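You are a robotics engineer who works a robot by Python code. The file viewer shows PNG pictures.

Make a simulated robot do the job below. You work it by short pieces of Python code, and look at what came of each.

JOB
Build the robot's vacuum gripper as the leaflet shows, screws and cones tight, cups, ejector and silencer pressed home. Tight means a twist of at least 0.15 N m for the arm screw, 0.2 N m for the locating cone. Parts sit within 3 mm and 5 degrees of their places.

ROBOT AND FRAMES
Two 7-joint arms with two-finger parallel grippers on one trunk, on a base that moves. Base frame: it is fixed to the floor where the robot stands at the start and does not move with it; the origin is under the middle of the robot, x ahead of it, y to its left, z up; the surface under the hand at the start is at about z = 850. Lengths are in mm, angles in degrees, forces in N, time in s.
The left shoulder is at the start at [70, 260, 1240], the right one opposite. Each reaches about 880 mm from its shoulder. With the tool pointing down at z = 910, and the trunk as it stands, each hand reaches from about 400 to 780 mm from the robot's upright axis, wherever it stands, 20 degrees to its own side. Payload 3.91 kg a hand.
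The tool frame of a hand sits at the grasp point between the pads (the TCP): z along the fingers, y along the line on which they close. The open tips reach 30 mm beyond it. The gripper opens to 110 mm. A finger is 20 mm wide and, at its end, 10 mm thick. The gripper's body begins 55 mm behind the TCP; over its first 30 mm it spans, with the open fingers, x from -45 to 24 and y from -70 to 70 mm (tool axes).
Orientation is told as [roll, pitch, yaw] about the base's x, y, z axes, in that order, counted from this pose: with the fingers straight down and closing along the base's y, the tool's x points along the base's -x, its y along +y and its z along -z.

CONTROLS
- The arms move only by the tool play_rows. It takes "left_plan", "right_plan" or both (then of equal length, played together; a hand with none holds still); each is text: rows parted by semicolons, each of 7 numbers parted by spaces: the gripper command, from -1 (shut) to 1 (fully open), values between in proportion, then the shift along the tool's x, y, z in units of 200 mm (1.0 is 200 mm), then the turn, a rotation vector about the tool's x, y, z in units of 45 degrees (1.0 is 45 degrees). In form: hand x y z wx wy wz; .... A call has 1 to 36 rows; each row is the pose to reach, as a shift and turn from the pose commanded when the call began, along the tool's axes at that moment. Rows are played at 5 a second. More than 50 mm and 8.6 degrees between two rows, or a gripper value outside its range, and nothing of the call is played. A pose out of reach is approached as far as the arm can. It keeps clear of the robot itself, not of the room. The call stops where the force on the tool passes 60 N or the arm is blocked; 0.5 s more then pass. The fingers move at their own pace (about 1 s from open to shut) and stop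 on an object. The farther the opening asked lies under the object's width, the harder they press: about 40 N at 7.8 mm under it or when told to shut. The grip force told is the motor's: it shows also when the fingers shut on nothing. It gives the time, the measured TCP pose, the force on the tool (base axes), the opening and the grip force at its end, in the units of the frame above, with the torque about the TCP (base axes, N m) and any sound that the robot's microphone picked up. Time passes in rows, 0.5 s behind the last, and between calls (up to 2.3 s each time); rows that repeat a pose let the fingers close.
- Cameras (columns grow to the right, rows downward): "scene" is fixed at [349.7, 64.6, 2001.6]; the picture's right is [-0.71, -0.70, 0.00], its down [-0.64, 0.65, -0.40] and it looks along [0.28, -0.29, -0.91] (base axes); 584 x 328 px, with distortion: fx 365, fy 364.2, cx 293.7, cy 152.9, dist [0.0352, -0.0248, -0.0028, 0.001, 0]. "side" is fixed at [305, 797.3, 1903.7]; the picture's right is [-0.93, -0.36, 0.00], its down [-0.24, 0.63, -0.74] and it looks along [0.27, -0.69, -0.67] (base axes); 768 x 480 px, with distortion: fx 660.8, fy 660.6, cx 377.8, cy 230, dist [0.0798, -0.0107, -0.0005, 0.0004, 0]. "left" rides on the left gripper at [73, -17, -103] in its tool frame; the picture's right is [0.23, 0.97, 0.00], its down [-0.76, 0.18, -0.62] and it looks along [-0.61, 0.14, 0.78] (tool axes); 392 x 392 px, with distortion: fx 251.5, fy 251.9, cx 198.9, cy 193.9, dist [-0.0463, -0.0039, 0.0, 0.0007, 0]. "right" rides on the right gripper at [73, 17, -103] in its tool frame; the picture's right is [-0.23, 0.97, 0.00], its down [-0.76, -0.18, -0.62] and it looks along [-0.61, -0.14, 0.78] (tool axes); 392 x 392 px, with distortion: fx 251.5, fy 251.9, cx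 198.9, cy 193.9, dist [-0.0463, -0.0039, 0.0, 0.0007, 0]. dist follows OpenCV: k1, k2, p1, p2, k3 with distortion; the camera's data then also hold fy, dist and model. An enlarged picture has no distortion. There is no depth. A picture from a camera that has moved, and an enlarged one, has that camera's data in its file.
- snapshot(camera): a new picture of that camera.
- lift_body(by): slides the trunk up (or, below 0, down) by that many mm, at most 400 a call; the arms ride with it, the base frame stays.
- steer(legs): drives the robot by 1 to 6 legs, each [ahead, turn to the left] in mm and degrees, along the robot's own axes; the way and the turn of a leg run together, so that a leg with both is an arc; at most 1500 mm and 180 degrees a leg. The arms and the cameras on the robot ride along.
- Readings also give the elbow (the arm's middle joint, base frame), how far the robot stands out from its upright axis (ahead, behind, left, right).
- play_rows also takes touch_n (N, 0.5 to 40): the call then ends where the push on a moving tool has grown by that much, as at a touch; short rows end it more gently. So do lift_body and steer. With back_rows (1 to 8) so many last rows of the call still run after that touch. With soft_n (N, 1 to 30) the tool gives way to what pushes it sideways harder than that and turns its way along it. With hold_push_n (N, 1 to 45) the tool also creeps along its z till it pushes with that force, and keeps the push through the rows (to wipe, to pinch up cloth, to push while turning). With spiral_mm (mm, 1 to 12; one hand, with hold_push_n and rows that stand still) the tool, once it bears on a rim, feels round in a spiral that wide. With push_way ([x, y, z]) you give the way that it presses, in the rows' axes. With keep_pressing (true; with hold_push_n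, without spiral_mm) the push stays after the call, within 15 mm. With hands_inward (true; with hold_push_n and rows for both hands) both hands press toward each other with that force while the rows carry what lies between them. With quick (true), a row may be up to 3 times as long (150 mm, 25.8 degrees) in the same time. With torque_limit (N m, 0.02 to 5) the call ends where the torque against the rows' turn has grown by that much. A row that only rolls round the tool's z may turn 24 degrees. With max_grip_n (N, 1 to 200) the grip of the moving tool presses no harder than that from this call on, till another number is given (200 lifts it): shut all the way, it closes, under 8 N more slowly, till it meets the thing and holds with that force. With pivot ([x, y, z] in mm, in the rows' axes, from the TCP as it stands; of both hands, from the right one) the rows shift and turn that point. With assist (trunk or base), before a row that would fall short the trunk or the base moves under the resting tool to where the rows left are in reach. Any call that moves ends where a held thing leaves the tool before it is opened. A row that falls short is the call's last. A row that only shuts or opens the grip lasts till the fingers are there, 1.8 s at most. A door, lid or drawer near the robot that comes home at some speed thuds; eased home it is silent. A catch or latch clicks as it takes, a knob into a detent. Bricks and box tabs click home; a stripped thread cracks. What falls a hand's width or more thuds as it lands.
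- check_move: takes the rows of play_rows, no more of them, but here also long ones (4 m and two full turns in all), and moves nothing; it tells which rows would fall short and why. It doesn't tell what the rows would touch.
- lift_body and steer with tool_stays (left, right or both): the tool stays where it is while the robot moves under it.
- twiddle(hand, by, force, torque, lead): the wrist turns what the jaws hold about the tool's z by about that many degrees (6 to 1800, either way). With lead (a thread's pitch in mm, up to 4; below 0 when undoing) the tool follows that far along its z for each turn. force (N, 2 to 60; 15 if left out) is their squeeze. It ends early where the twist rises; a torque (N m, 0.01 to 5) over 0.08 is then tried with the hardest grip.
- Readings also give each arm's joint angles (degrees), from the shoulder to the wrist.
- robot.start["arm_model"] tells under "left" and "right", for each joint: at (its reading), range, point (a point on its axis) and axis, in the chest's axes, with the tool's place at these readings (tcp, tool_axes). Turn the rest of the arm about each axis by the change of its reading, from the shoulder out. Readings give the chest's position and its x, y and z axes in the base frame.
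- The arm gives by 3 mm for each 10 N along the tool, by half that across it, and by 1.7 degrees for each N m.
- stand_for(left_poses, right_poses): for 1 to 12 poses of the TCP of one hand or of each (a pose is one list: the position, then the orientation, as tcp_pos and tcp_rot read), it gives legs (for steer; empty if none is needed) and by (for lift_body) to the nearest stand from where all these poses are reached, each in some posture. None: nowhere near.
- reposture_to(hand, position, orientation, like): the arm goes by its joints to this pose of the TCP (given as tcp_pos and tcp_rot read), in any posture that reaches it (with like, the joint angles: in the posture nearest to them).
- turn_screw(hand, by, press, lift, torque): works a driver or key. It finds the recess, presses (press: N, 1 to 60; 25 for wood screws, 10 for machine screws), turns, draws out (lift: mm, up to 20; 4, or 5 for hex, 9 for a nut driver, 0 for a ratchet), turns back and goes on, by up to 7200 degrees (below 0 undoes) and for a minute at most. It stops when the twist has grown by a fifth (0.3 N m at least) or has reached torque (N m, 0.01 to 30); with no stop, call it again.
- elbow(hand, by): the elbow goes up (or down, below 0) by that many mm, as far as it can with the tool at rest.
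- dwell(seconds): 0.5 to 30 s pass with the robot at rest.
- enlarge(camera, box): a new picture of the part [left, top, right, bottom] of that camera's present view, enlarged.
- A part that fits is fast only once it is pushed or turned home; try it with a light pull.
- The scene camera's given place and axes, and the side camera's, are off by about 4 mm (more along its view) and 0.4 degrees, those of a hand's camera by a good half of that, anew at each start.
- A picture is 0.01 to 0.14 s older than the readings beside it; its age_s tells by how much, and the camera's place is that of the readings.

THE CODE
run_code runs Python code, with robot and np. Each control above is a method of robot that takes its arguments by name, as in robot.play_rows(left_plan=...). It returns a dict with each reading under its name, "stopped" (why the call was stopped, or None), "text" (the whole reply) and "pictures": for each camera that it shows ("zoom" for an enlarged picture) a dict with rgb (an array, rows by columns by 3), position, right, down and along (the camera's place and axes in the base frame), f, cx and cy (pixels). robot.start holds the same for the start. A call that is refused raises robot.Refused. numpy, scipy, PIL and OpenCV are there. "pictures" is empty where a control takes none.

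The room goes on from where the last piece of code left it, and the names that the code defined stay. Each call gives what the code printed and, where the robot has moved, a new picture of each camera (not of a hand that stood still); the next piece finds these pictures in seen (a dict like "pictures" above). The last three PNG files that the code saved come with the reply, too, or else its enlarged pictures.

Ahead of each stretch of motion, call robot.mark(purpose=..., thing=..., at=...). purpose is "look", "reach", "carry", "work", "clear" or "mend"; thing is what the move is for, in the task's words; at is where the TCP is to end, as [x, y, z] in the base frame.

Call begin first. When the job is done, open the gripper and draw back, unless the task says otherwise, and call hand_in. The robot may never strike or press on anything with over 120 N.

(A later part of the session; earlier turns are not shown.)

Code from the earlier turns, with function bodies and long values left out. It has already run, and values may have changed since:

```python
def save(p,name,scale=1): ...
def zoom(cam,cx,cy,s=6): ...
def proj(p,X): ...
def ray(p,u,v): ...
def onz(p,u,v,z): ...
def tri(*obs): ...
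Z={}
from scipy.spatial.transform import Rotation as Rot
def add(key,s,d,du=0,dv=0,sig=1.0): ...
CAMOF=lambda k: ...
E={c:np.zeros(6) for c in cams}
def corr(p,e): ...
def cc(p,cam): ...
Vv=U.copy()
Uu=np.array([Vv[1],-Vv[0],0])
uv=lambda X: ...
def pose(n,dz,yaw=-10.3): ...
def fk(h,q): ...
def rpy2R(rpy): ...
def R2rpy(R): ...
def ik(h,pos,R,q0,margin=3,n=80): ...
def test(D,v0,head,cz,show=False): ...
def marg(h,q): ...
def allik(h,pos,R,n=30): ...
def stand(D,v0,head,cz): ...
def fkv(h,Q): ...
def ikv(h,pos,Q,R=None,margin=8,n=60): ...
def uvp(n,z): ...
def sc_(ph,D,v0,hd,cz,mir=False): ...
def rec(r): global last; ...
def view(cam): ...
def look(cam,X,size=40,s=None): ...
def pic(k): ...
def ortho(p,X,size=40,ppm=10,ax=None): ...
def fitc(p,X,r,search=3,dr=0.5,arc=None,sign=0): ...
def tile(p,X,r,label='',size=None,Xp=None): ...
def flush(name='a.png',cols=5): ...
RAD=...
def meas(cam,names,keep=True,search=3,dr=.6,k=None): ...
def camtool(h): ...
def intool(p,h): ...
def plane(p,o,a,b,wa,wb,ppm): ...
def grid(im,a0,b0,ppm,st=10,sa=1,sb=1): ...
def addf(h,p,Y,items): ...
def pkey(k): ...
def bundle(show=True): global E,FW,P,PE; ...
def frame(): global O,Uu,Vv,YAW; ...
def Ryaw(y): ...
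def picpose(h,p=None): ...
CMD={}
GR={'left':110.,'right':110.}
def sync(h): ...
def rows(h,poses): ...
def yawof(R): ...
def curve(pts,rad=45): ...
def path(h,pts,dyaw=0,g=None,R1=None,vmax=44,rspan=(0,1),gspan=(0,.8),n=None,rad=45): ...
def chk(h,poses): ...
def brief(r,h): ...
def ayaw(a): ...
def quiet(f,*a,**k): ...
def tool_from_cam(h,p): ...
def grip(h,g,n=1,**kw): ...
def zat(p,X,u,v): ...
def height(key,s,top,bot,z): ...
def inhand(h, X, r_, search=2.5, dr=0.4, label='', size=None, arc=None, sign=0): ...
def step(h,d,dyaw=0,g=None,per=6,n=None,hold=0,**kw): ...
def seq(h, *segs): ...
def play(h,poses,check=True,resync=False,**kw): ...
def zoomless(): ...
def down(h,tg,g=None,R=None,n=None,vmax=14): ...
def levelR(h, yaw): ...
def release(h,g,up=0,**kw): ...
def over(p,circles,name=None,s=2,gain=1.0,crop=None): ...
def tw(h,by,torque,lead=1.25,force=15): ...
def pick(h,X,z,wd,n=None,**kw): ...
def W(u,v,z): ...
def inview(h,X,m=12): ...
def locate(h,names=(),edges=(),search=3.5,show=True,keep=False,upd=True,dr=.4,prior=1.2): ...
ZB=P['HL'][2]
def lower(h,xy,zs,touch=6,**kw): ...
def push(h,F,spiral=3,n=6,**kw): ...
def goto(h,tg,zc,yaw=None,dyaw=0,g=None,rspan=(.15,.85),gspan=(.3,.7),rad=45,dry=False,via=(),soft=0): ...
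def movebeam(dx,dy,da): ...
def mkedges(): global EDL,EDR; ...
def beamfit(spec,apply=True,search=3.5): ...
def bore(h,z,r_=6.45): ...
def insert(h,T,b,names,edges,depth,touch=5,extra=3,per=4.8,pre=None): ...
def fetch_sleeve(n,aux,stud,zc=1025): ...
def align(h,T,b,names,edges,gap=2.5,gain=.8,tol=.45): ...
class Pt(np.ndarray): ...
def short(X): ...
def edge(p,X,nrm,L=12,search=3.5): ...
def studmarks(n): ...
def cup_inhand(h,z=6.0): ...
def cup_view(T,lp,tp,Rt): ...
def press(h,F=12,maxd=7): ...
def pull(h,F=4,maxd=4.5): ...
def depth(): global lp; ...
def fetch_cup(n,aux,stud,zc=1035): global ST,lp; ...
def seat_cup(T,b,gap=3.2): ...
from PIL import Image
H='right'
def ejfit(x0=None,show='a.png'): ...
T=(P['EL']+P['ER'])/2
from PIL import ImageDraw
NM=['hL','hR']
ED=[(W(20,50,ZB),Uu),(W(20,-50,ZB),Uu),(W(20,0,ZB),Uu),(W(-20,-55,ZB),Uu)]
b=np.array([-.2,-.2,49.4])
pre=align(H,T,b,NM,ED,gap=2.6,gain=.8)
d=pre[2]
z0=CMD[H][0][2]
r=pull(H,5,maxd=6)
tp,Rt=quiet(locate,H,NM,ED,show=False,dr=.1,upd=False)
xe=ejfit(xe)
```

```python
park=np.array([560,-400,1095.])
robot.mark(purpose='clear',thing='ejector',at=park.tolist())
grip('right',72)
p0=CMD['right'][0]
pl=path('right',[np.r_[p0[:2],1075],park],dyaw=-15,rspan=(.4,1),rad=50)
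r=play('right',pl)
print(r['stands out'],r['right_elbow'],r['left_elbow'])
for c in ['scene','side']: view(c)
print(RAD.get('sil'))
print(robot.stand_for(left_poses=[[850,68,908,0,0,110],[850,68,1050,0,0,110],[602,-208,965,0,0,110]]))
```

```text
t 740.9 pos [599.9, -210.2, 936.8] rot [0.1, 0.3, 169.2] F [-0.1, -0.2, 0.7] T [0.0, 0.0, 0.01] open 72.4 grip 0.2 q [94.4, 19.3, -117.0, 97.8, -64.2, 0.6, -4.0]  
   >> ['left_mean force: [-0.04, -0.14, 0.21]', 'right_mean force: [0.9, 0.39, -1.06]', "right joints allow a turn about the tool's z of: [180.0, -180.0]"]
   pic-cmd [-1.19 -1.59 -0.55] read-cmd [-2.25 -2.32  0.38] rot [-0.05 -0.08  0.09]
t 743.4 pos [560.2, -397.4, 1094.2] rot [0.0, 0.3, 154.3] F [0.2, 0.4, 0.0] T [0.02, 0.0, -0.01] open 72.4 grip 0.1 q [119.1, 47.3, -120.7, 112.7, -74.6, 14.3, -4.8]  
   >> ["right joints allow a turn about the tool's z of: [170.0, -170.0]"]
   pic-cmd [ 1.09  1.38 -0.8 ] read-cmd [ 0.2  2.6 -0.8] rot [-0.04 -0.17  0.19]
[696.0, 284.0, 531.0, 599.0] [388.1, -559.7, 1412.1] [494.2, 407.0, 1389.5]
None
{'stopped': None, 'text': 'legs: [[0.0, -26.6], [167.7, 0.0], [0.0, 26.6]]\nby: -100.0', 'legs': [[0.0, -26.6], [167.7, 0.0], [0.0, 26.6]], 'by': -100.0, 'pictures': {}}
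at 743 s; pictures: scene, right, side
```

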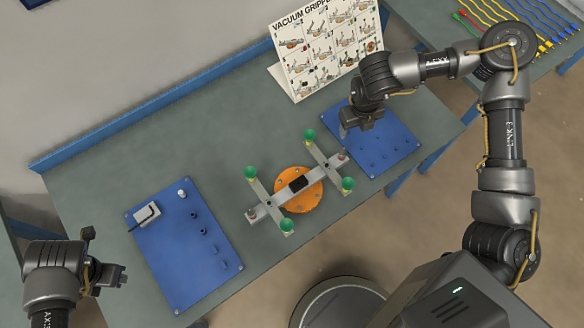

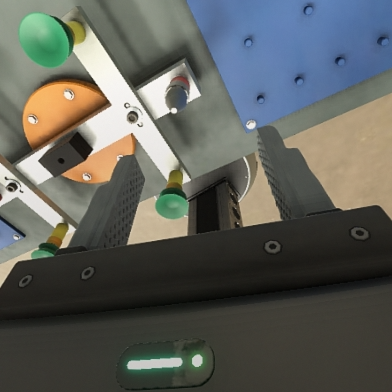

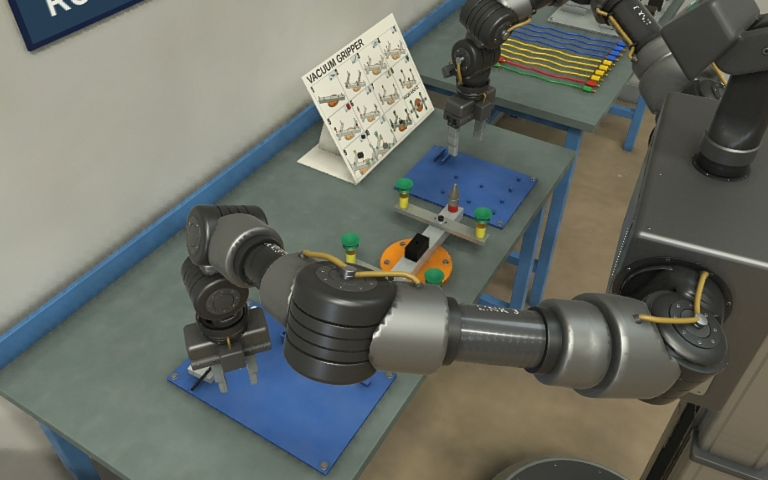

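```python
view('right')
def topfit(X,r,cams,dr=.5,search=3,iters=2,show=True,label=''):
    X=np.asarray(X,float).copy();ps=[pic(look(c,X,size=2*r+24)) for c in cams]
    for it in range(iters):
        A=np.zeros((3,3));bb=np.zeros(3);rs=[]
        for c,p in zip(cams,ps):
            Y,rr,s=fitc(p,X,r,search if it==0 else 1.2,dr);d=Y-p['position'];d/=np.linalg.norm(d);M=np.eye(3)-np.outer(d,d);A+=M;bb+=M@p['position'];rs.append((round(rr,2),round(s,1)))
            if show and it==iters-1: tile(p,Y,rr,c+label)
        X=np.linalg.solve(A,bb)
    return X,rs
print([ (k,P[k],RAD.get(k)) for k in P if k.lower().startswith('c')][:12])
for n in ['aLfs','aLns','aRfs','aRns']:
    X,rs=topfit(np.r_[P[n][:2],975.3],20,['scene','side'],dr=1,label=n);print(n,uv(X),X[2],rs)
X,rs=topfit(np.r_[T[:2],927.4],4.4,['scene','side'],dr=.2,label='ej');print('ej',uv(X),X,rs)
flush('b.png')
B0=np.array([94.8,-24.4,0])
for turn in (-20,-24,-28):
    Rz=Rot.from_euler('z',-turn,degrees=True).as_matrix()
    f=lambda X:B0+Rz@(np.array(X,float)-B0)
    for yw in (110,140,169):
        pl=[(f([850,68,1000]),Rz@Ryaw(yw),34),(f([850,68,907]),Rz@Ryaw(yw),34),(f([850,68,1060]),Rz@Ryaw(yw),34),(f([602,-208,1060]),Rz@Ryaw(yw),34),(f([602,-208,962]),Rz@Ryaw(yw),34)]
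        print(turn,yw,chk('left',pl)[:300])
```

```text
[('C1', array([ 622.37, -479.18,  893.34]), 19.9), ('C2', array([ 609.11, -549.81,  893.26]), 19.9), ('C3', array([ 538.34, -536.59,  893.31]), 19.9), ('C4', array([ 551.66, -465.94,  893.31]), 19.9)]
aLfs [ 98.31 110.46 975.37] 975.3715118125104 [(np.float64(20.08), np.float64(4.9)), (np.float64(20.02), np.float64(5.1))]
aLns [-97.64 110.11 975.5 ] 975.5022113998004 [(np.float64(19.96), np.float64(7.3)), (np.float64(19.99), np.float64(7.6))]
aRfs [  98.03 -110.64  975.42] 975.4170299970484 [(np.float64(20.03), np.float64(4.9)), (np.float64(19.98), np.float64(5.1))]
aRns [ -97.88 -110.09  975.42] 975.421130150554 [(np.float64(19.9), np.float64(5.2)), (np.float64(20.04), np.float64(5.6))]
ej [ -0.09  -0.07 927.37] [ 602.04 -207.86  927.37] [(np.float64(4.34), np.float64(3.4)), (np.float64(4.2), np.float64(3.7))]
-20 110 every row is in reach
-20 140 every row is in reach
-20 169 every row is in reach
-24 110 every row is in reach
-24 140 every row is in reach
-24 169 every row is in reach
-28 110 every row is in reach
-28 140 every row is in reach
-28 169 every row is in reach
at 743 s; pictures: scene, side, b.png
```

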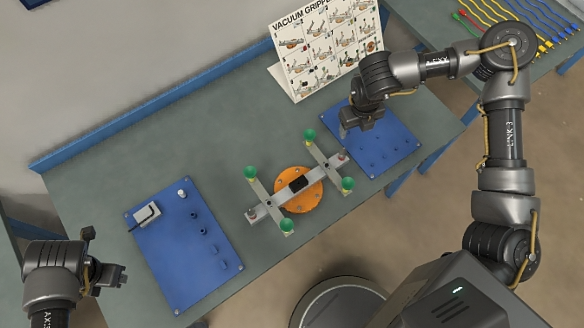

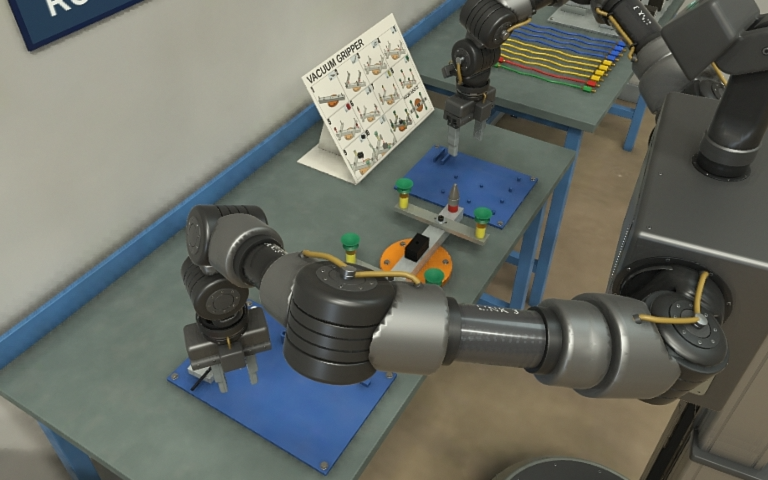

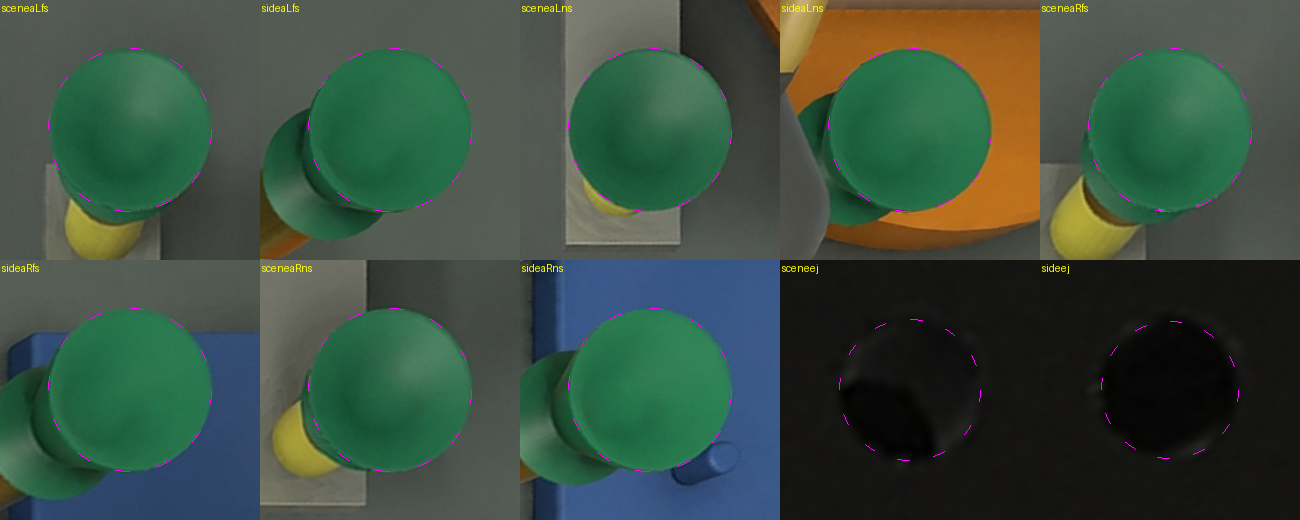

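```python
P['EH']=np.array([602.05,-207.85,927.4]);RAD['EH']=4.4
H='left'
robot.mark(purpose='reach',thing='silencer',at=[850,68,909])
r=rec(robot.steer(legs=[[0,-24]]));brief(r,'left');brief(r,'right');print(r['robot x, y, heading'],r['stopped'])
sync('left');sync('right');print(CMD['left'][0],CMD['right'][0])
view('left');view('scene')
X,rs=topfit(P['sil'],8,['scene','left'],dr=1.5,label='sil');print(X,rs)
k=look('left',P['sil']-[0,0,15],size=80);Image.fromarray(Z[k]['rgb']).resize((784,784),Image.BICUBIC).save('a.png')
flush('b.png')
```

```text
t 745.5 pos [799.9, 35.2, 1084.9] rot [0.1, -0.2, 106.4] F [-0.7, 0.1, -0.1] T [0.0, -0.01, 0.01] open 34.0 grip 0.0 q [110.4, 33.7, -121.5, 74.9, -75.4, 21.6, -98.1]  
t 745.5 pos [370.2, -557.0, 1094.3] rot [0.0, -0.3, 130.1] F [0.1, -0.6, 0.2] T [-0.01, 0.01, -0.01] open 72.4 grip 0.0 q [119.0, 47.1, -120.7, 112.1, -74.8, 14.8, -4.8]  
[93.2, -24.2, -26.1] None
[ 800.18   35.84 1085.07] [ 370.24 -556.52 1093.75]
[850.28  68.54 902.05] [(np.float64(8.91), np.float64(10.2)), (np.float64(8.85), np.float64(8.5))]
at 745 s; pictures: scene, right, left, side, a.png, b.png
```

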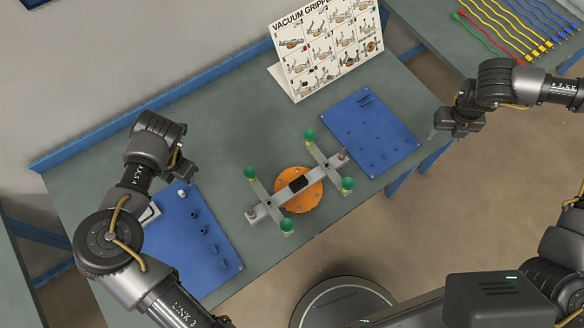

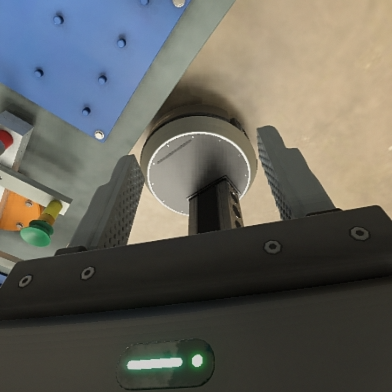

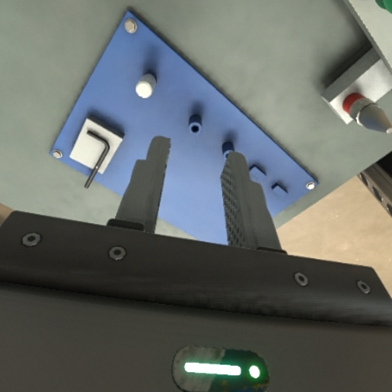

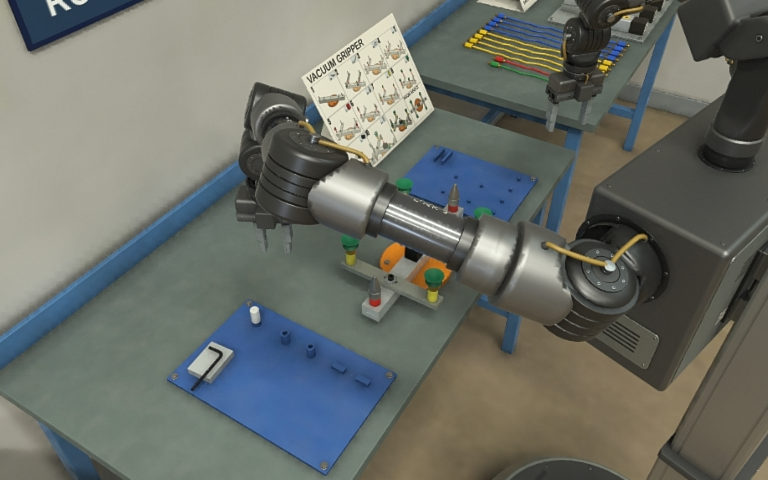

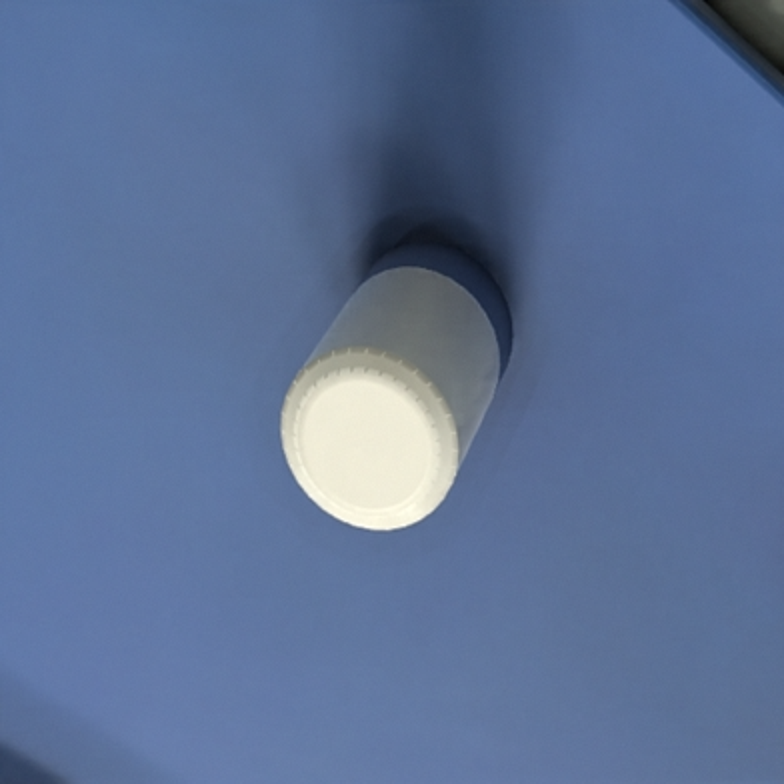

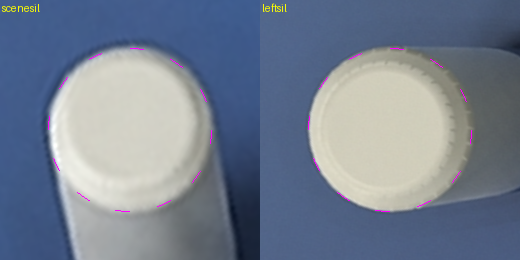

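```python
view('side')
X,rs=topfit([850.3,68.5,901.5],9,['scene','side'],dr=.1,label='sil');print(X,rs)
P['sil']=X.copy();RAD['sil']=9.0
k=look('side',X-[0,0,18],s=6);p=pic(k)
im=Z[k]['rgb'];h_,w_=im.shape[:2];I=Image.fromarray(im[h_//2-100:h_//2+100,w_//2-100:w_//2+100]).resize((1000,1000),Image.BICUBIC);D=ImageDraw.Draw(I)
th=np.linspace(0,2*np.pi,30)
for zz,rr in [(X[2],9),(869.4,9),(857.4,9)]:
    for q in proj(p,np.r_[X[:2],zz]+rr*np.stack([np.cos(th),np.sin(th),0*th],1)):
        q=(q-[w_//2-100,h_//2-100])*5;D.ellipse([*(q-1.5),*(q+1.5)],fill=(255,0,0))
I.save('a.png')
tg=np.r_[X[:2],942]
pl=path(H,[np.r_[X[:2],1010],tg],R1=Ryaw(125),g=34,rad=60,rspan=(0,.8))
pl+=[pl[-1]] if False else []
r=play(H,pl)
tp,Rt=locate(H,['sil'],dr=.3,upd=False);flush('b.png')
```

```text
[850.53  68.25 901.12] [(np.float64(8.94), np.float64(10.3)), (np.float64(9.1), np.float64(8.8))]
t 747.5 pos [851.8, 67.2, 941.9] rot [0.1, 0.2, 125.1] F [-0.7, -0.5, -0.5] T [0.0, 0.01, -0.01] open 34.0 grip 0.1 q [92.1, 30.3, -123.2, 52.1, -64.6, 20.7, -92.8]  
   >> ["left joints allow a turn about the tool's z of: [90.0, -280.0]"]
   pic-cmd [ 1.06  0.6  -0.12] read-cmd [ 1.27 -1.05 -0.1 ] rot [-0.07  0.14  0.07]
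   sil d [-0.78 -0.33] r 8.99 s 7.6 
   tool [852.35  69.15 941.88] cmd [850.53  68.25 942.  ] corr [0.76 0.31 0.01] res [-0.02 -0.02]
at 748 s; pictures: scene, left, side, a.png, b.png
```

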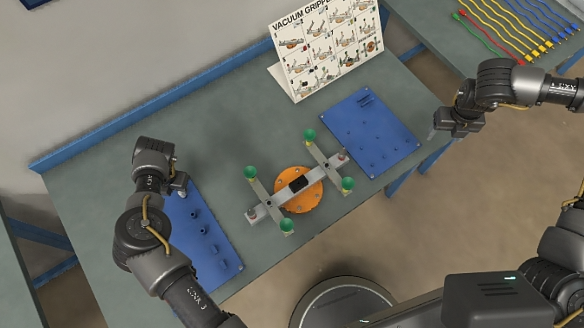

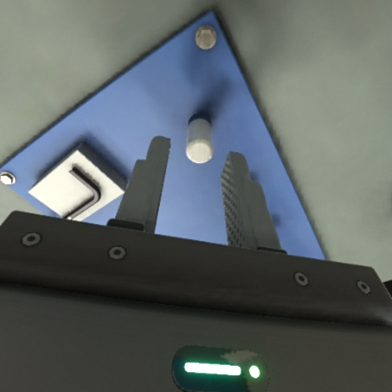

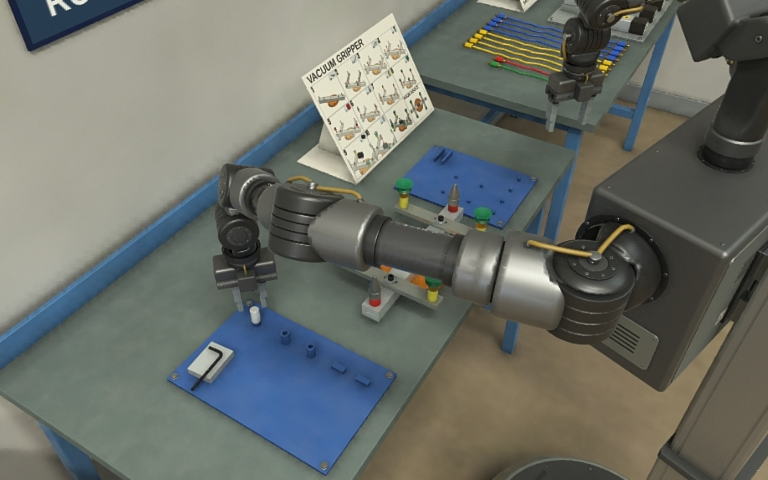

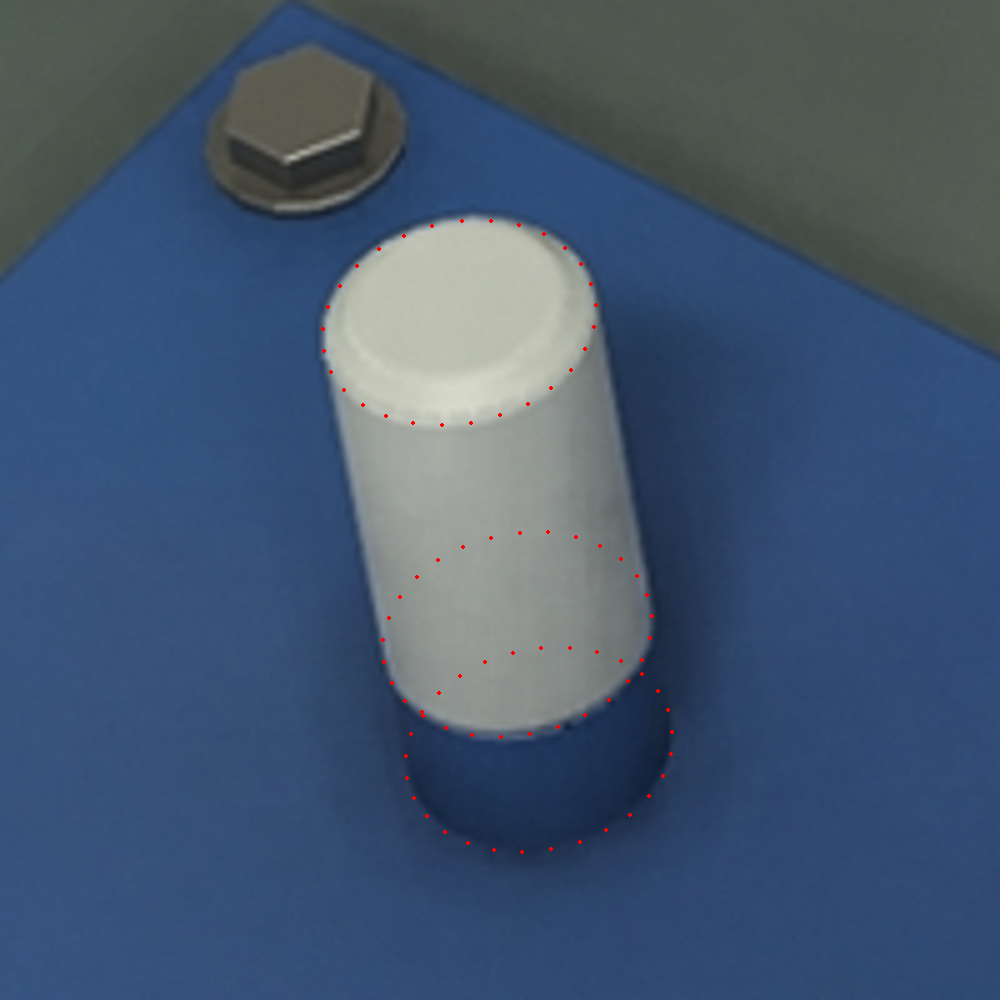

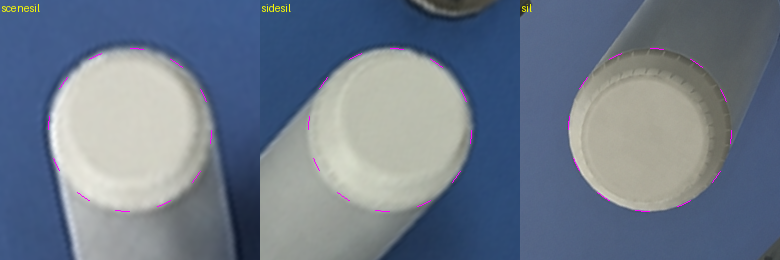

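```python
CMD[H]=(tp.copy(),CMD[H][1])
d=P['sil']-tp
pl=down(H,np.r_[tp[:2]+d[:2]*.8,908]);r=play(H,pl)
tp,Rt=locate(H,['sil'],dr=.3,upd=False,show=False);dt=Rt.T@(P['sil']-tp);print('in tool',dt)
if abs(dt[1])<1.3 and abs(dt[0])<2.5:
    r=grip(H,0)
    view(H);Y,rr=inhand(H,np.array([dt[0],0,dt[2]]),9.0,label='sil')
    z=zoom(H,200,170,2.6);Image.fromarray(z['rgb']).resize((900,900),Image.BICUBIC).save('a.png')
```

```text
t 748.7 pos [851.1, 66.8, 906.3] rot [0.1, 0.1, 125.1] F [-0.8, 0.5, -0.6] T [0.01, 0.02, -0.02] open 34.0 grip 0.1 q [88.0, 29.0, -123.5, 48.8, -61.5, 20.6, -93.0]  
   >> ["left joints allow a turn about the tool's z of: [90.0, -290.0]"]
   pic-cmd [-0.51 -0.28 -2.01] read-cmd [ 0.21 -1.63 -1.7 ] rot [-0.12  0.2   0.08]
   sil d [-0.27 -0.29] r 8.96 s 7.1 
   tool [851.06  68.06 906.75] cmd [850.89  68.43 908.  ] corr [ 0.68 -0.09  0.76] res [-0.01 -0.01]
in tool [-0.46  0.3   5.63]
t 749.5 pos [851.1, 66.6, 906.1] rot [0.1, 0.1, 125.1] F [-0.1, -0.6, -0.4] T [-0.01, 0.04, -0.02] open 16.4 grip 39.9 q [88.0, 28.8, -123.6, 48.7, -61.5, 20.7, -93.1]  
   >> ['left_mean force: [-0.05, 0.03, 0.11]', 'right_mean force: [0.02, -0.01, 0.14]', "left joints allow a turn about the tool's z of: [90.0, -290.0]"]
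   pic-cmd [-0.6  -0.44 -2.3 ] read-cmd [ 0.21 -1.83 -1.9 ] rot [-0.11  0.2   0.05]
   inhand sil [-0.99  0.05  5.63] r 9.04 s 6.4
at 750 s; pictures: scene, left, side, a.png
```

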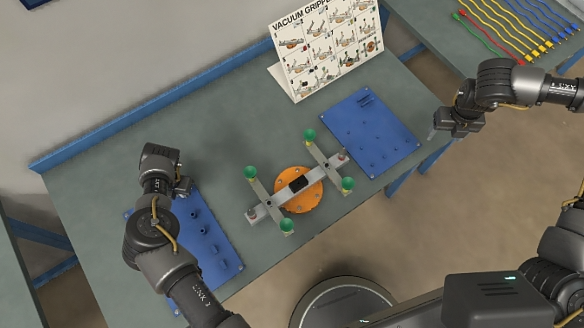

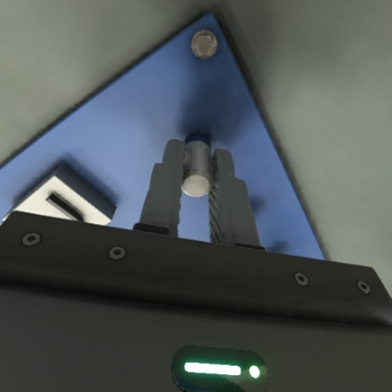

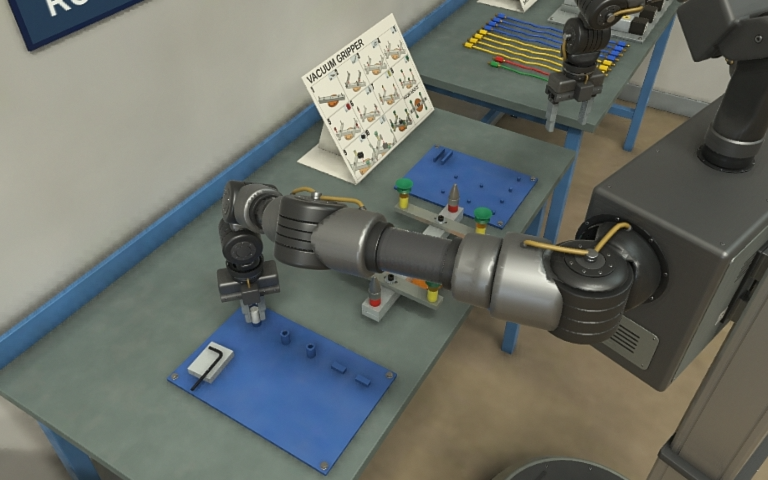

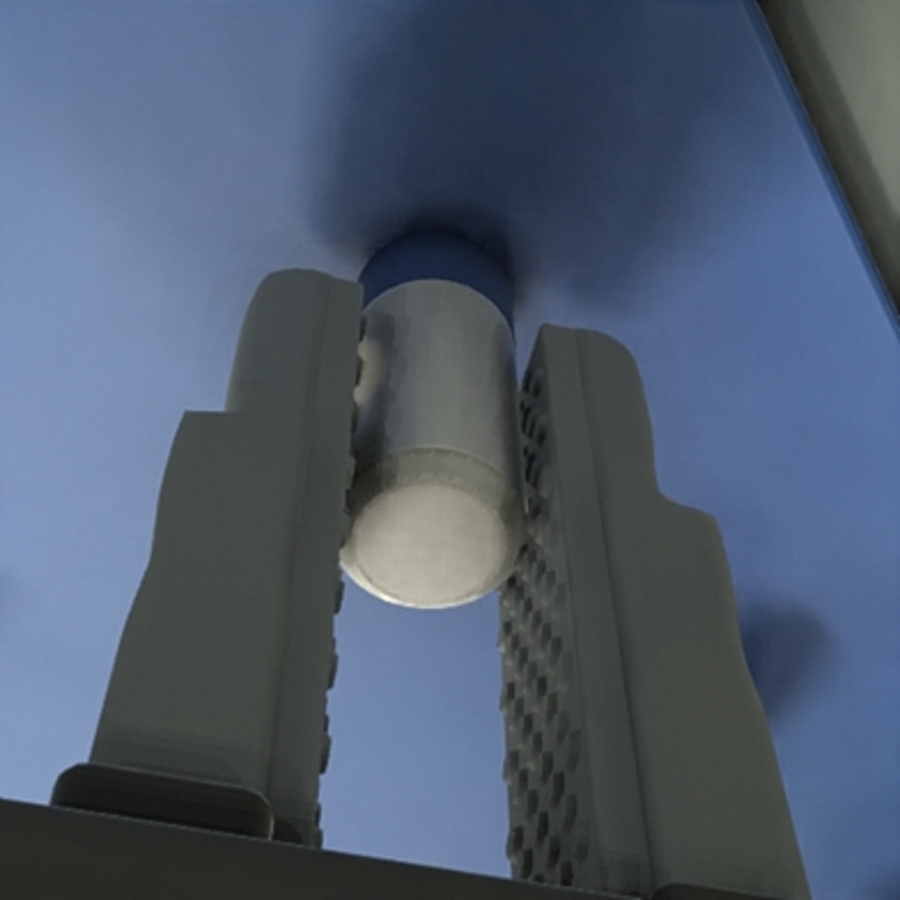

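```python
T=P['EH'].copy();b=np.array([-.8,0,47.3])
robot.mark(purpose='carry',thing='silencer',at=[*T[:2],965])
yw=169.2;tg=T-Ryaw(yw)@b+[0,0,9]
p0=CMD[H][0].copy();R0=CMD[H][1].copy()
pl0=[(p0+[0,0,z],R0,0) for z in (2,6,13)]
CMD[H]=(p0+[0,0,13],R0);pl=goto(H,tg,1058,yaw=yw,rad=40,soft=10,dry=True);CMD[H]=(p0,R0)
r=play(H,pl0+pl)
view(H);Y,rr=inhand(H,np.array([-.9,0,5.4]),9.0,label='sil')
z=zoom(H,200,150,2.6);Image.fromarray((255*(z['rgb']/255.)**.6).astype(np.uint8)).resize((900,900),Image.BICUBIC).save('a.png')
ED2=[(W(15,18,927.4),Uu),(W(15,-18,927.4),Uu),(W(5,28,927.4),Vv),(W(5,-28,927.4),Vv),(W(20,50,ZB),Uu),(W(20,-50,ZB),Uu)]
tp,Rt=locate(H,['hL','hR'],ED2,dr=.15,upd=False);flush('b.png');print(T-(tp+Rt@b))
```

```text
Traceback (most recent call last):
  File "code132", line 6, in <module>
    CMD[H]=(p0+[0,0,13],R0);pl=goto(H,tg,1058,yaw=yw,rad=40,soft=10,dry=True);CMD[H]=(p0,R0)
                               ~~~~^^^^^^^^^^^^^^^^^^^^^^^^^^^^^^^^^^^^^^^^^^
  File "code78", line 8, in goto
    if dry: print(len(pl),chk(h,pl));return pl
                          ~~~^^^^^^
  File "code22", line 47, in chk
    t=robot.check_move(**{h+'_plan':rows(h,poses)})['text'];return t
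      ~~~~~~~~~~~~~~~~^^^^^^^^^^^^^^^^^^^^^^^^^^^^^
Refused: the rows must be a list of 1 to 36 entries
at 750 s; pictures: none, as the robot has not moved
```

```python
CMD[H]=(p0,R0);print(p0,tg,GR)
CMD[H]=(p0+[0,0,13],R0)
try:
    pl=path(H,[np.r_[p0[:2],1058],np.r_[tg[:2],1058],tg+[0,0,10]],R1=Ryaw(yw),rspan=(.15,.85),rad=40)
finally: CMD[H]=(p0,R0)
print(len(pl)); print(np.array([q[0] for q in pl]).round())
```

```text
[850.89  68.43 908.  ] [ 602.84 -208.    983.7 ] {'left': 0, 'right': np.float64(72.0)}
35
[[ 851.   68.  922.]
 [ 851.   68.  926.]
 [ 851.   68.  932.]
 [ 851.   68.  940.]
 [ 851.   68.  950.]
 [ 851.   68.  963.]
 [ 851.   68.  979.]
 [ 851.   68.  996.]
 [ 851.   68. 1016.]
 [ 848.   65. 1036.]
 [ 839.   55. 1050.]
 [ 825.   40. 1056.]
 [ 812.   25. 1058.]
 [ 798.   10. 1058.]
 [ 784.   -6. 1058.]
 [ 771.  -21. 1058.]
 [ 757.  -36. 1058.]
 [ 743.  -52. 1058.]
 [ 729.  -67. 1058.]
 [ 716.  -82. 1058.]
 [ 702.  -97. 1058.]
 [ 688. -113. 1058.]
 [ 675. -128. 1058.]
 [ 661. -143. 1058.]
 [ 647. -159. 1058.]
 [ 633. -174. 1057.]
 [ 620. -189. 1055.]
 [ 610. -201. 1048.]
 [ 604. -207. 1036.]
 [ 603. -208. 1023.]
 [ 603. -208. 1012.]
 [ 603. -208. 1004.]
 [ 603. -208.  998.]
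 [ 603. -208.  995.]
 [ 603. -208.  994.]]
at 750 s; pictures: none, as the robot has not moved
```

```python
Rcur=CMD[H][1].copy();pc=CMD[H][0].copy()
import types
used={}
for n_,f_ in list(globals().items()):
    if isinstance(f_,types.FunctionType):
        def names(c):
            s=set(c.co_names)
            for k_ in c.co_consts:
                if isinstance(k_,types.CodeType): s|=names(k_)
            return s
        for g_ in names(f_.__code__)&{'R0','B0','D','I','E','T','b','f','d','p','k','th','X','Rz','z','s','cs','C4','im','NM','ED','pre','park','yw','tg','Y','rr','dt','p0','pl','a','h_','w_','xe','TL_','rs','z0'}: used.setdefault(g_,[]).append(n_)
print(used)
```

```text
{'T': ['corr', 'fk', 'R2rpy', 'ik', 'test', 'fkv', 'camtool', 'intool', 'picpose', 'rows', 'path', 'play', 'tool_from_cam', 'levelR', 'fetch_sleeve', 'cup_view', 'depth', 'fetch_cup'], 'E': ['bundle', 'cc', 'intool'], 'R0': ['rpy2R', 'R2rpy'], 'Rz': ['f'], 'B0': ['f']}
at 750 s; pictures: none, as the robot has not moved
```

```python
R0=np.diag([-1.,1.,-1.])
assert np.abs(Ryaw(125)-Rcur).max()<1e-6 and np.abs(rpy2R(last['left_tcp_rot'])-Rcur).max()<.02
print(type(E))
tg=T-Ryaw(yw)@b+[0,0,9];print(tg)
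robot.mark(purpose='carry',thing='silencer',at=[*T[:2],965])
pl0=[(pc+[0,0,z_],Rcur,0) for z_ in (2,6,13)]
CMD[H]=(pc+[0,0,13],Rcur)
try: pl=path(H,[np.r_[pc[:2],1058],np.r_[tg[:2],1058],tg+[0,0,10]],R1=Ryaw(yw),rspan=(.15,.85),rad=40)
finally: CMD[H]=(pc,Rcur)
pl+=[(tg+[0,0,10*a_],pl[-1][1],0) for a_ in (.55,.25,.07,0)]
print(len(pl));assert len(pl)<30
r=play(H,pl0+pl)
view(H);Y,rr=inhand(H,np.array([-.9,0,5.4]),9.0,label='sil')
z=zoom(H,200,150,2.6);Image.fromarray((255*(z['rgb']/255.)**.6).astype(np.uint8)).resize((900,900),Image.BICUBIC).save('a.png')
ED2=[(W(15,18,927.4),Uu),(W(15,-18,927.4),Uu),(W(5,28,927.4),Vv),(W(5,-28,927.4),Vv),(W(20,50,ZB),Uu),(W(20,-50,ZB),Uu)]
tp,Rt=locate(H,['hL','hR'],ED2,dr=.15,upd=False);flush('b.png');print(T-(tp+Rt@b))
```

```text
<class 'dict'>
[ 602.84 -208.    983.7 ]
21
t 754.7 pos [602.2, -209.6, 985.0] rot [0.3, -0.2, 169.0] F [0.6, 0.3, -0.2] T [-0.02, 0.02, -0.01] open 16.4 grip 39.5 q [99.6, 4.2, -116.3, 86.5, -64.7, 11.2, 7.8]  
   >> ["left joints allow a turn about the tool's z of: [190.0, -170.0]"]
   pic-cmd [-2.03 -1.39  1.91] read-cmd [-0.64 -1.6   1.3 ] rot [-0.23  0.38 -0.34]
   inhand sil [-0.76  0.06  5.4 ] r 9.02 s 5.3
   hL d [-0.67 -0.36] r 6.52 s 11.1 
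   hR d [-1.65 -0.71] r 6.46 s 7.2 
   edge [ 15.  18. 927.] d 3.80 s 28
   edge [ 15. -18. 927.] d 3.76 s 28
   edge [  5.  28. 927.] d -0.56 s 292
   edge [  5. -28. 927.] d -0.52 s 178
   edge [ 20.  50. 897.] d -1.00 s 259
   edge [ 20. -50. 897.] d -1.24 s 95
   tool [ 601.55 -208.92  985.32] cmd [ 602.84 -208.    983.7 ] corr [ 0.74  0.47 -0.29] res [ 0.16 -0.08 -0.74 -0.05  4.54  4.5   0.01  0.16 -0.27 -0.51]
[  1.6    1.1  -10.62]
at 755 s; pictures: scene, left, side, a.png, b.png
```

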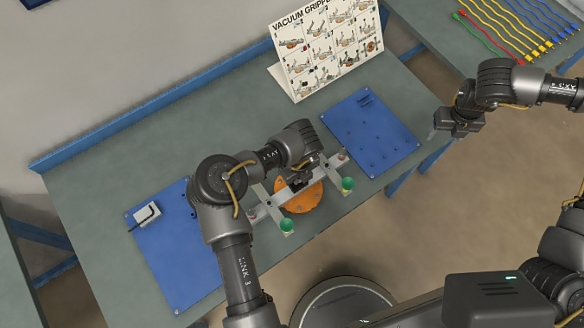

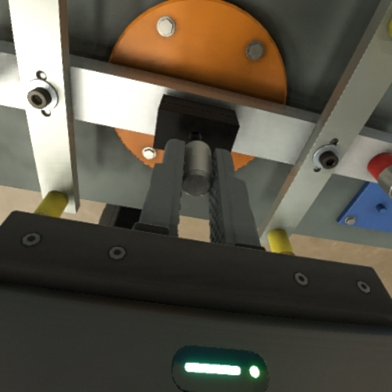

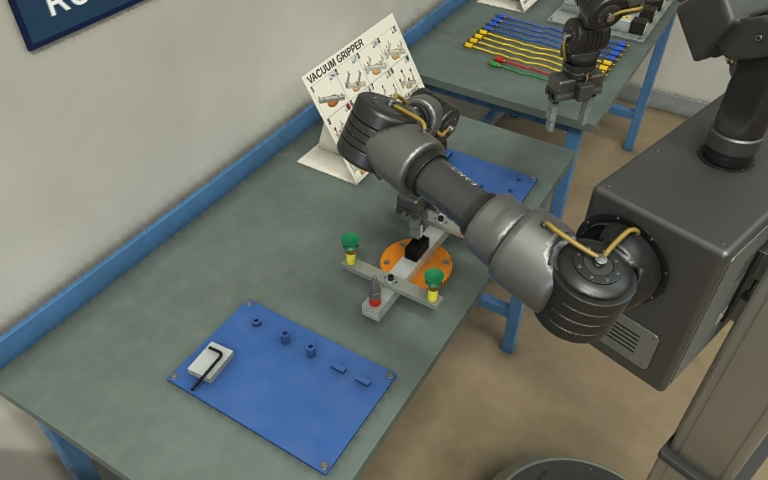

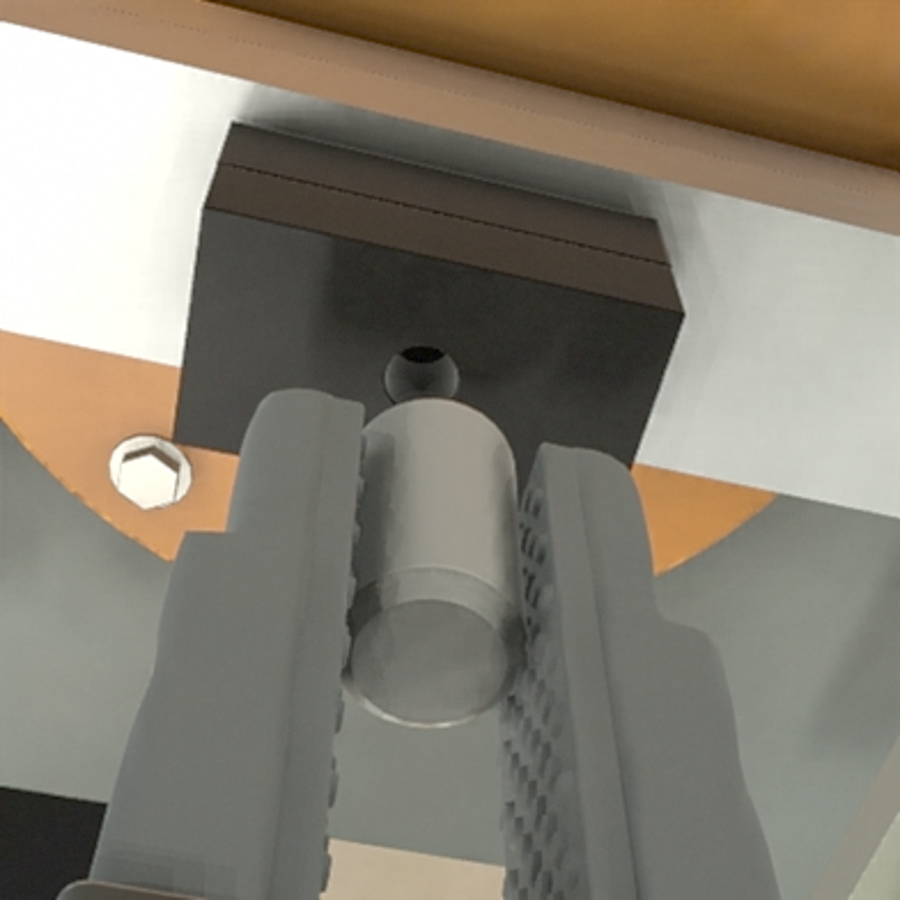

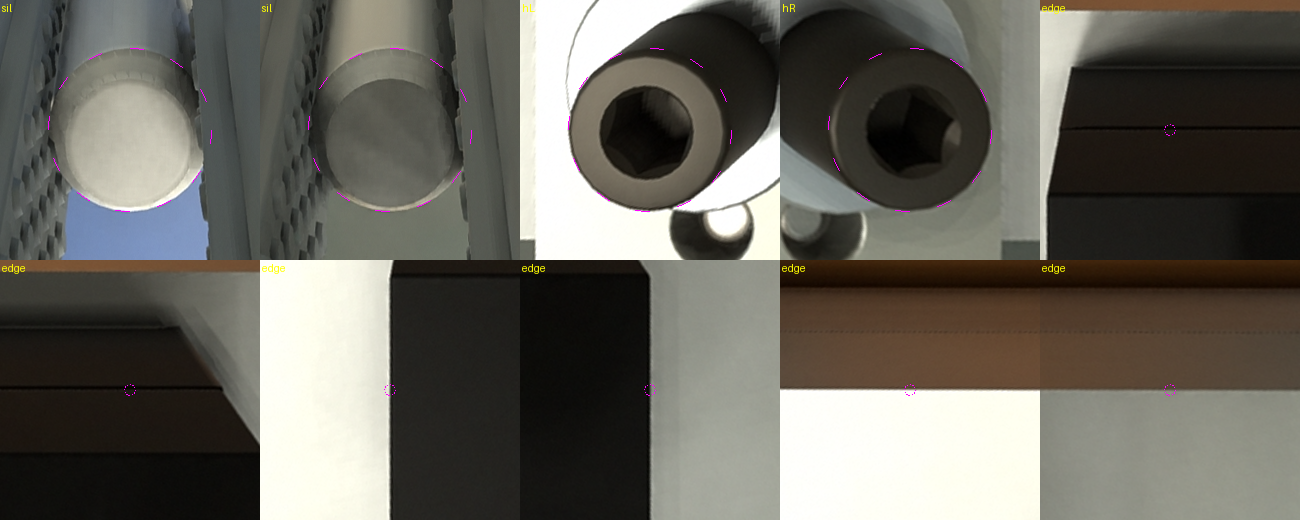

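```python
Yb,rb=inhand(H,np.array([-.8,0,37.4]),9.0,dr=0.01,search=1.5,arc=(-65,65),label='bottom')
ED2=[(W(5,28,927.4),Vv),(W(5,-28,927.4),Vv),(W(20,50,ZB),Uu),(W(20,-50,ZB),Uu),(W(-20,-55,ZB),Uu),(W(-20,55,ZB),Uu)]
tp,Rt=locate(H,['hL','hR','EH'],ED2,dr=.1,upd=False);flush('b.png');print(T-(tp+Rt@b),Rt)
view('side');k=look('side',T+[0,0,12],s=6);p=pic(k)
im=(255*(Z[k]['rgb']/255.)**.6).astype(np.uint8);h_,w_=im.shape[:2];I=Image.fromarray(im[h_//2-80:h_//2+80,w_//2-80:w_//2+80]).resize((960,960),Image.BICUBIC);D=ImageDraw.Draw(I)
th=np.linspace(0,2*np.pi,24)
for c_,r_ in [(tp+Rt@b,4),(tp+Rt@(b-[0,0,10]),9),(T,4.4)]:
    for q in proj(p,c_+r_*np.stack([np.cos(th),np.sin(th),0*th],1)):
        q=(q-[w_//2-80,h_//2-80])*6;D.ellipse([*(q-1.5),*(q+1.5)],fill=(255,0,0))
I.save('a.png')
```

```text
inhand bottom [-0.57  0.   37.4 ] r 9.01 s 14.5
   hL d [-0.68 -0.36] r 6.52 s 11.1 
   hR d [-1.65 -0.71] r 6.46 s 7.0 
   EH d [-1.05 -0.3 ] r 4.34 s 6.5 
   edge [  5.  28. 927.] d -0.56 s 249
   edge [  5. -28. 927.] d -0.52 s 175
   edge [ 20.  50. 897.] d -1.00 s 256
   edge [ 20. -50. 897.] d -1.24 s 105
   edge [-20. -55. 897.] d -1.40 s 100
   edge [-20.  55. 897.] d -1.00 s 156
   tool [ 601.85 -209.    985.29] cmd [ 602.84 -208.    983.7 ] corr [ 1.04  0.39 -0.33] res [ 0.48 -0.17 -0.41 -0.11  0.16  0.1  -0.    0.15  0.05 -0.19 -0.28  0.12]
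[  1.3    1.18 -10.59] [[ 0.98 -0.19 -0.01]
 [-0.19 -0.98 -0.  ]
 [-0.01  0.01 -1.  ]]
at 755 s; pictures: b.png, a.png
```

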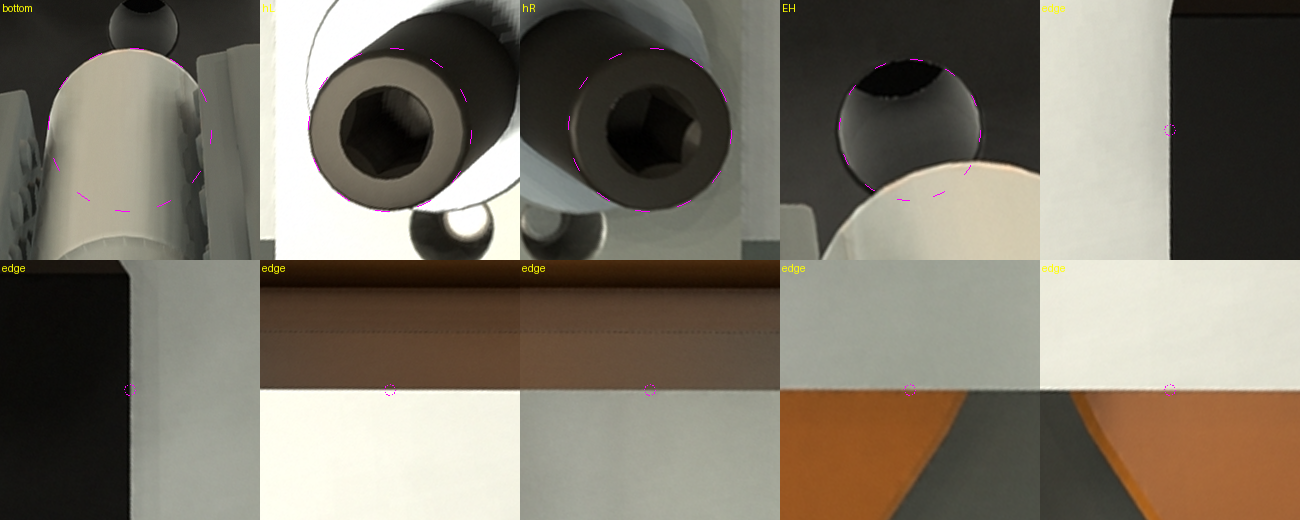

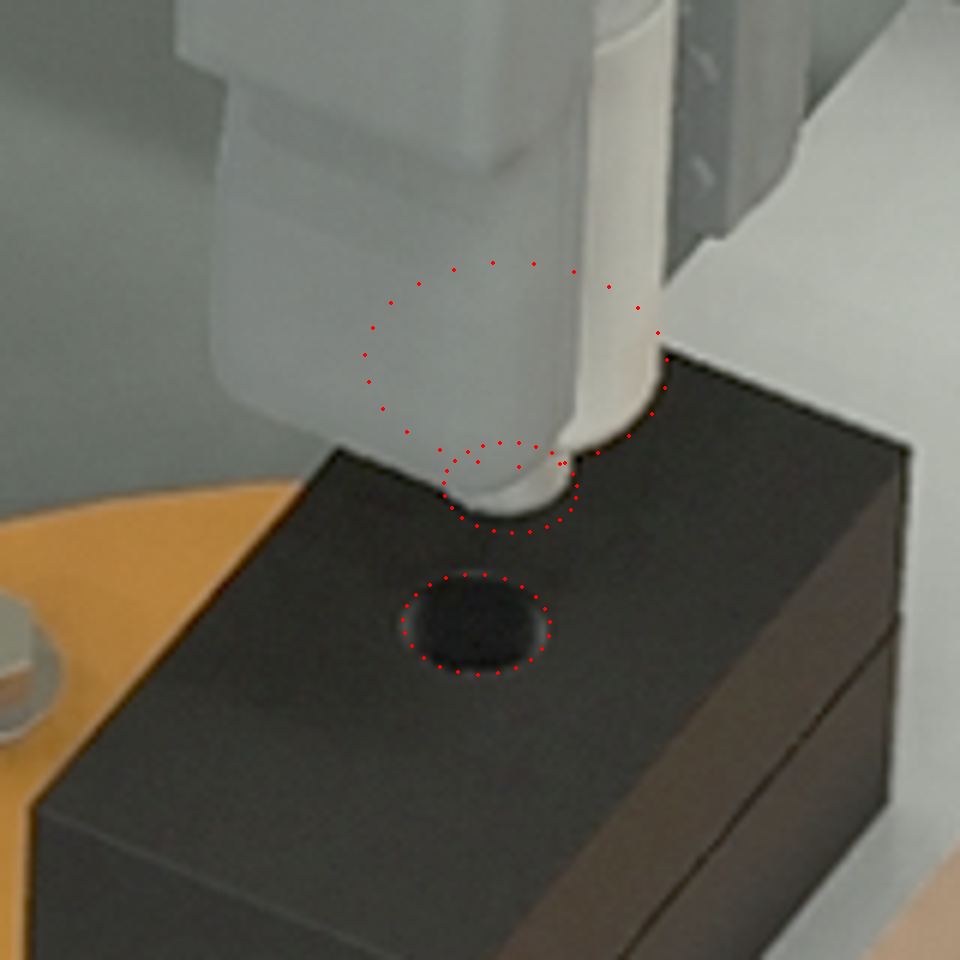

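```python
b=np.array([-.55,0,47.0])
pre=align(H,T,b,NM,ED2,gap=2.8,gain=.8)
print(pre[2])
```

```text
offset [  1.     1.19 -10.88]
t 755.5 pos [602.1, -208.2, 977.1] rot [0.4, -0.2, 168.9] F [-0.8, 0.6, -0.5] T [0.02, -0.02, -0.01] open 16.4 grip 40.4 q [98.7, 4.3, -116.7, 86.0, -64.2, 10.6, 7.3]  
   >> ["left joints allow a turn about the tool's z of: [190.0, -170.0]"]
   pic-cmd [-0.05 -0.36 -1.12] read-cmd [-0.6  -0.19 -0.1 ] rot [-0.25  0.36 -0.3 ]
  offset [-0.16  0.27 -2.36]
[-0.16  0.27 -2.36]
at 756 s; pictures: scene, left, side, 1414_zoom.png, 1415_zoom.png, 1416_zoom.png
```

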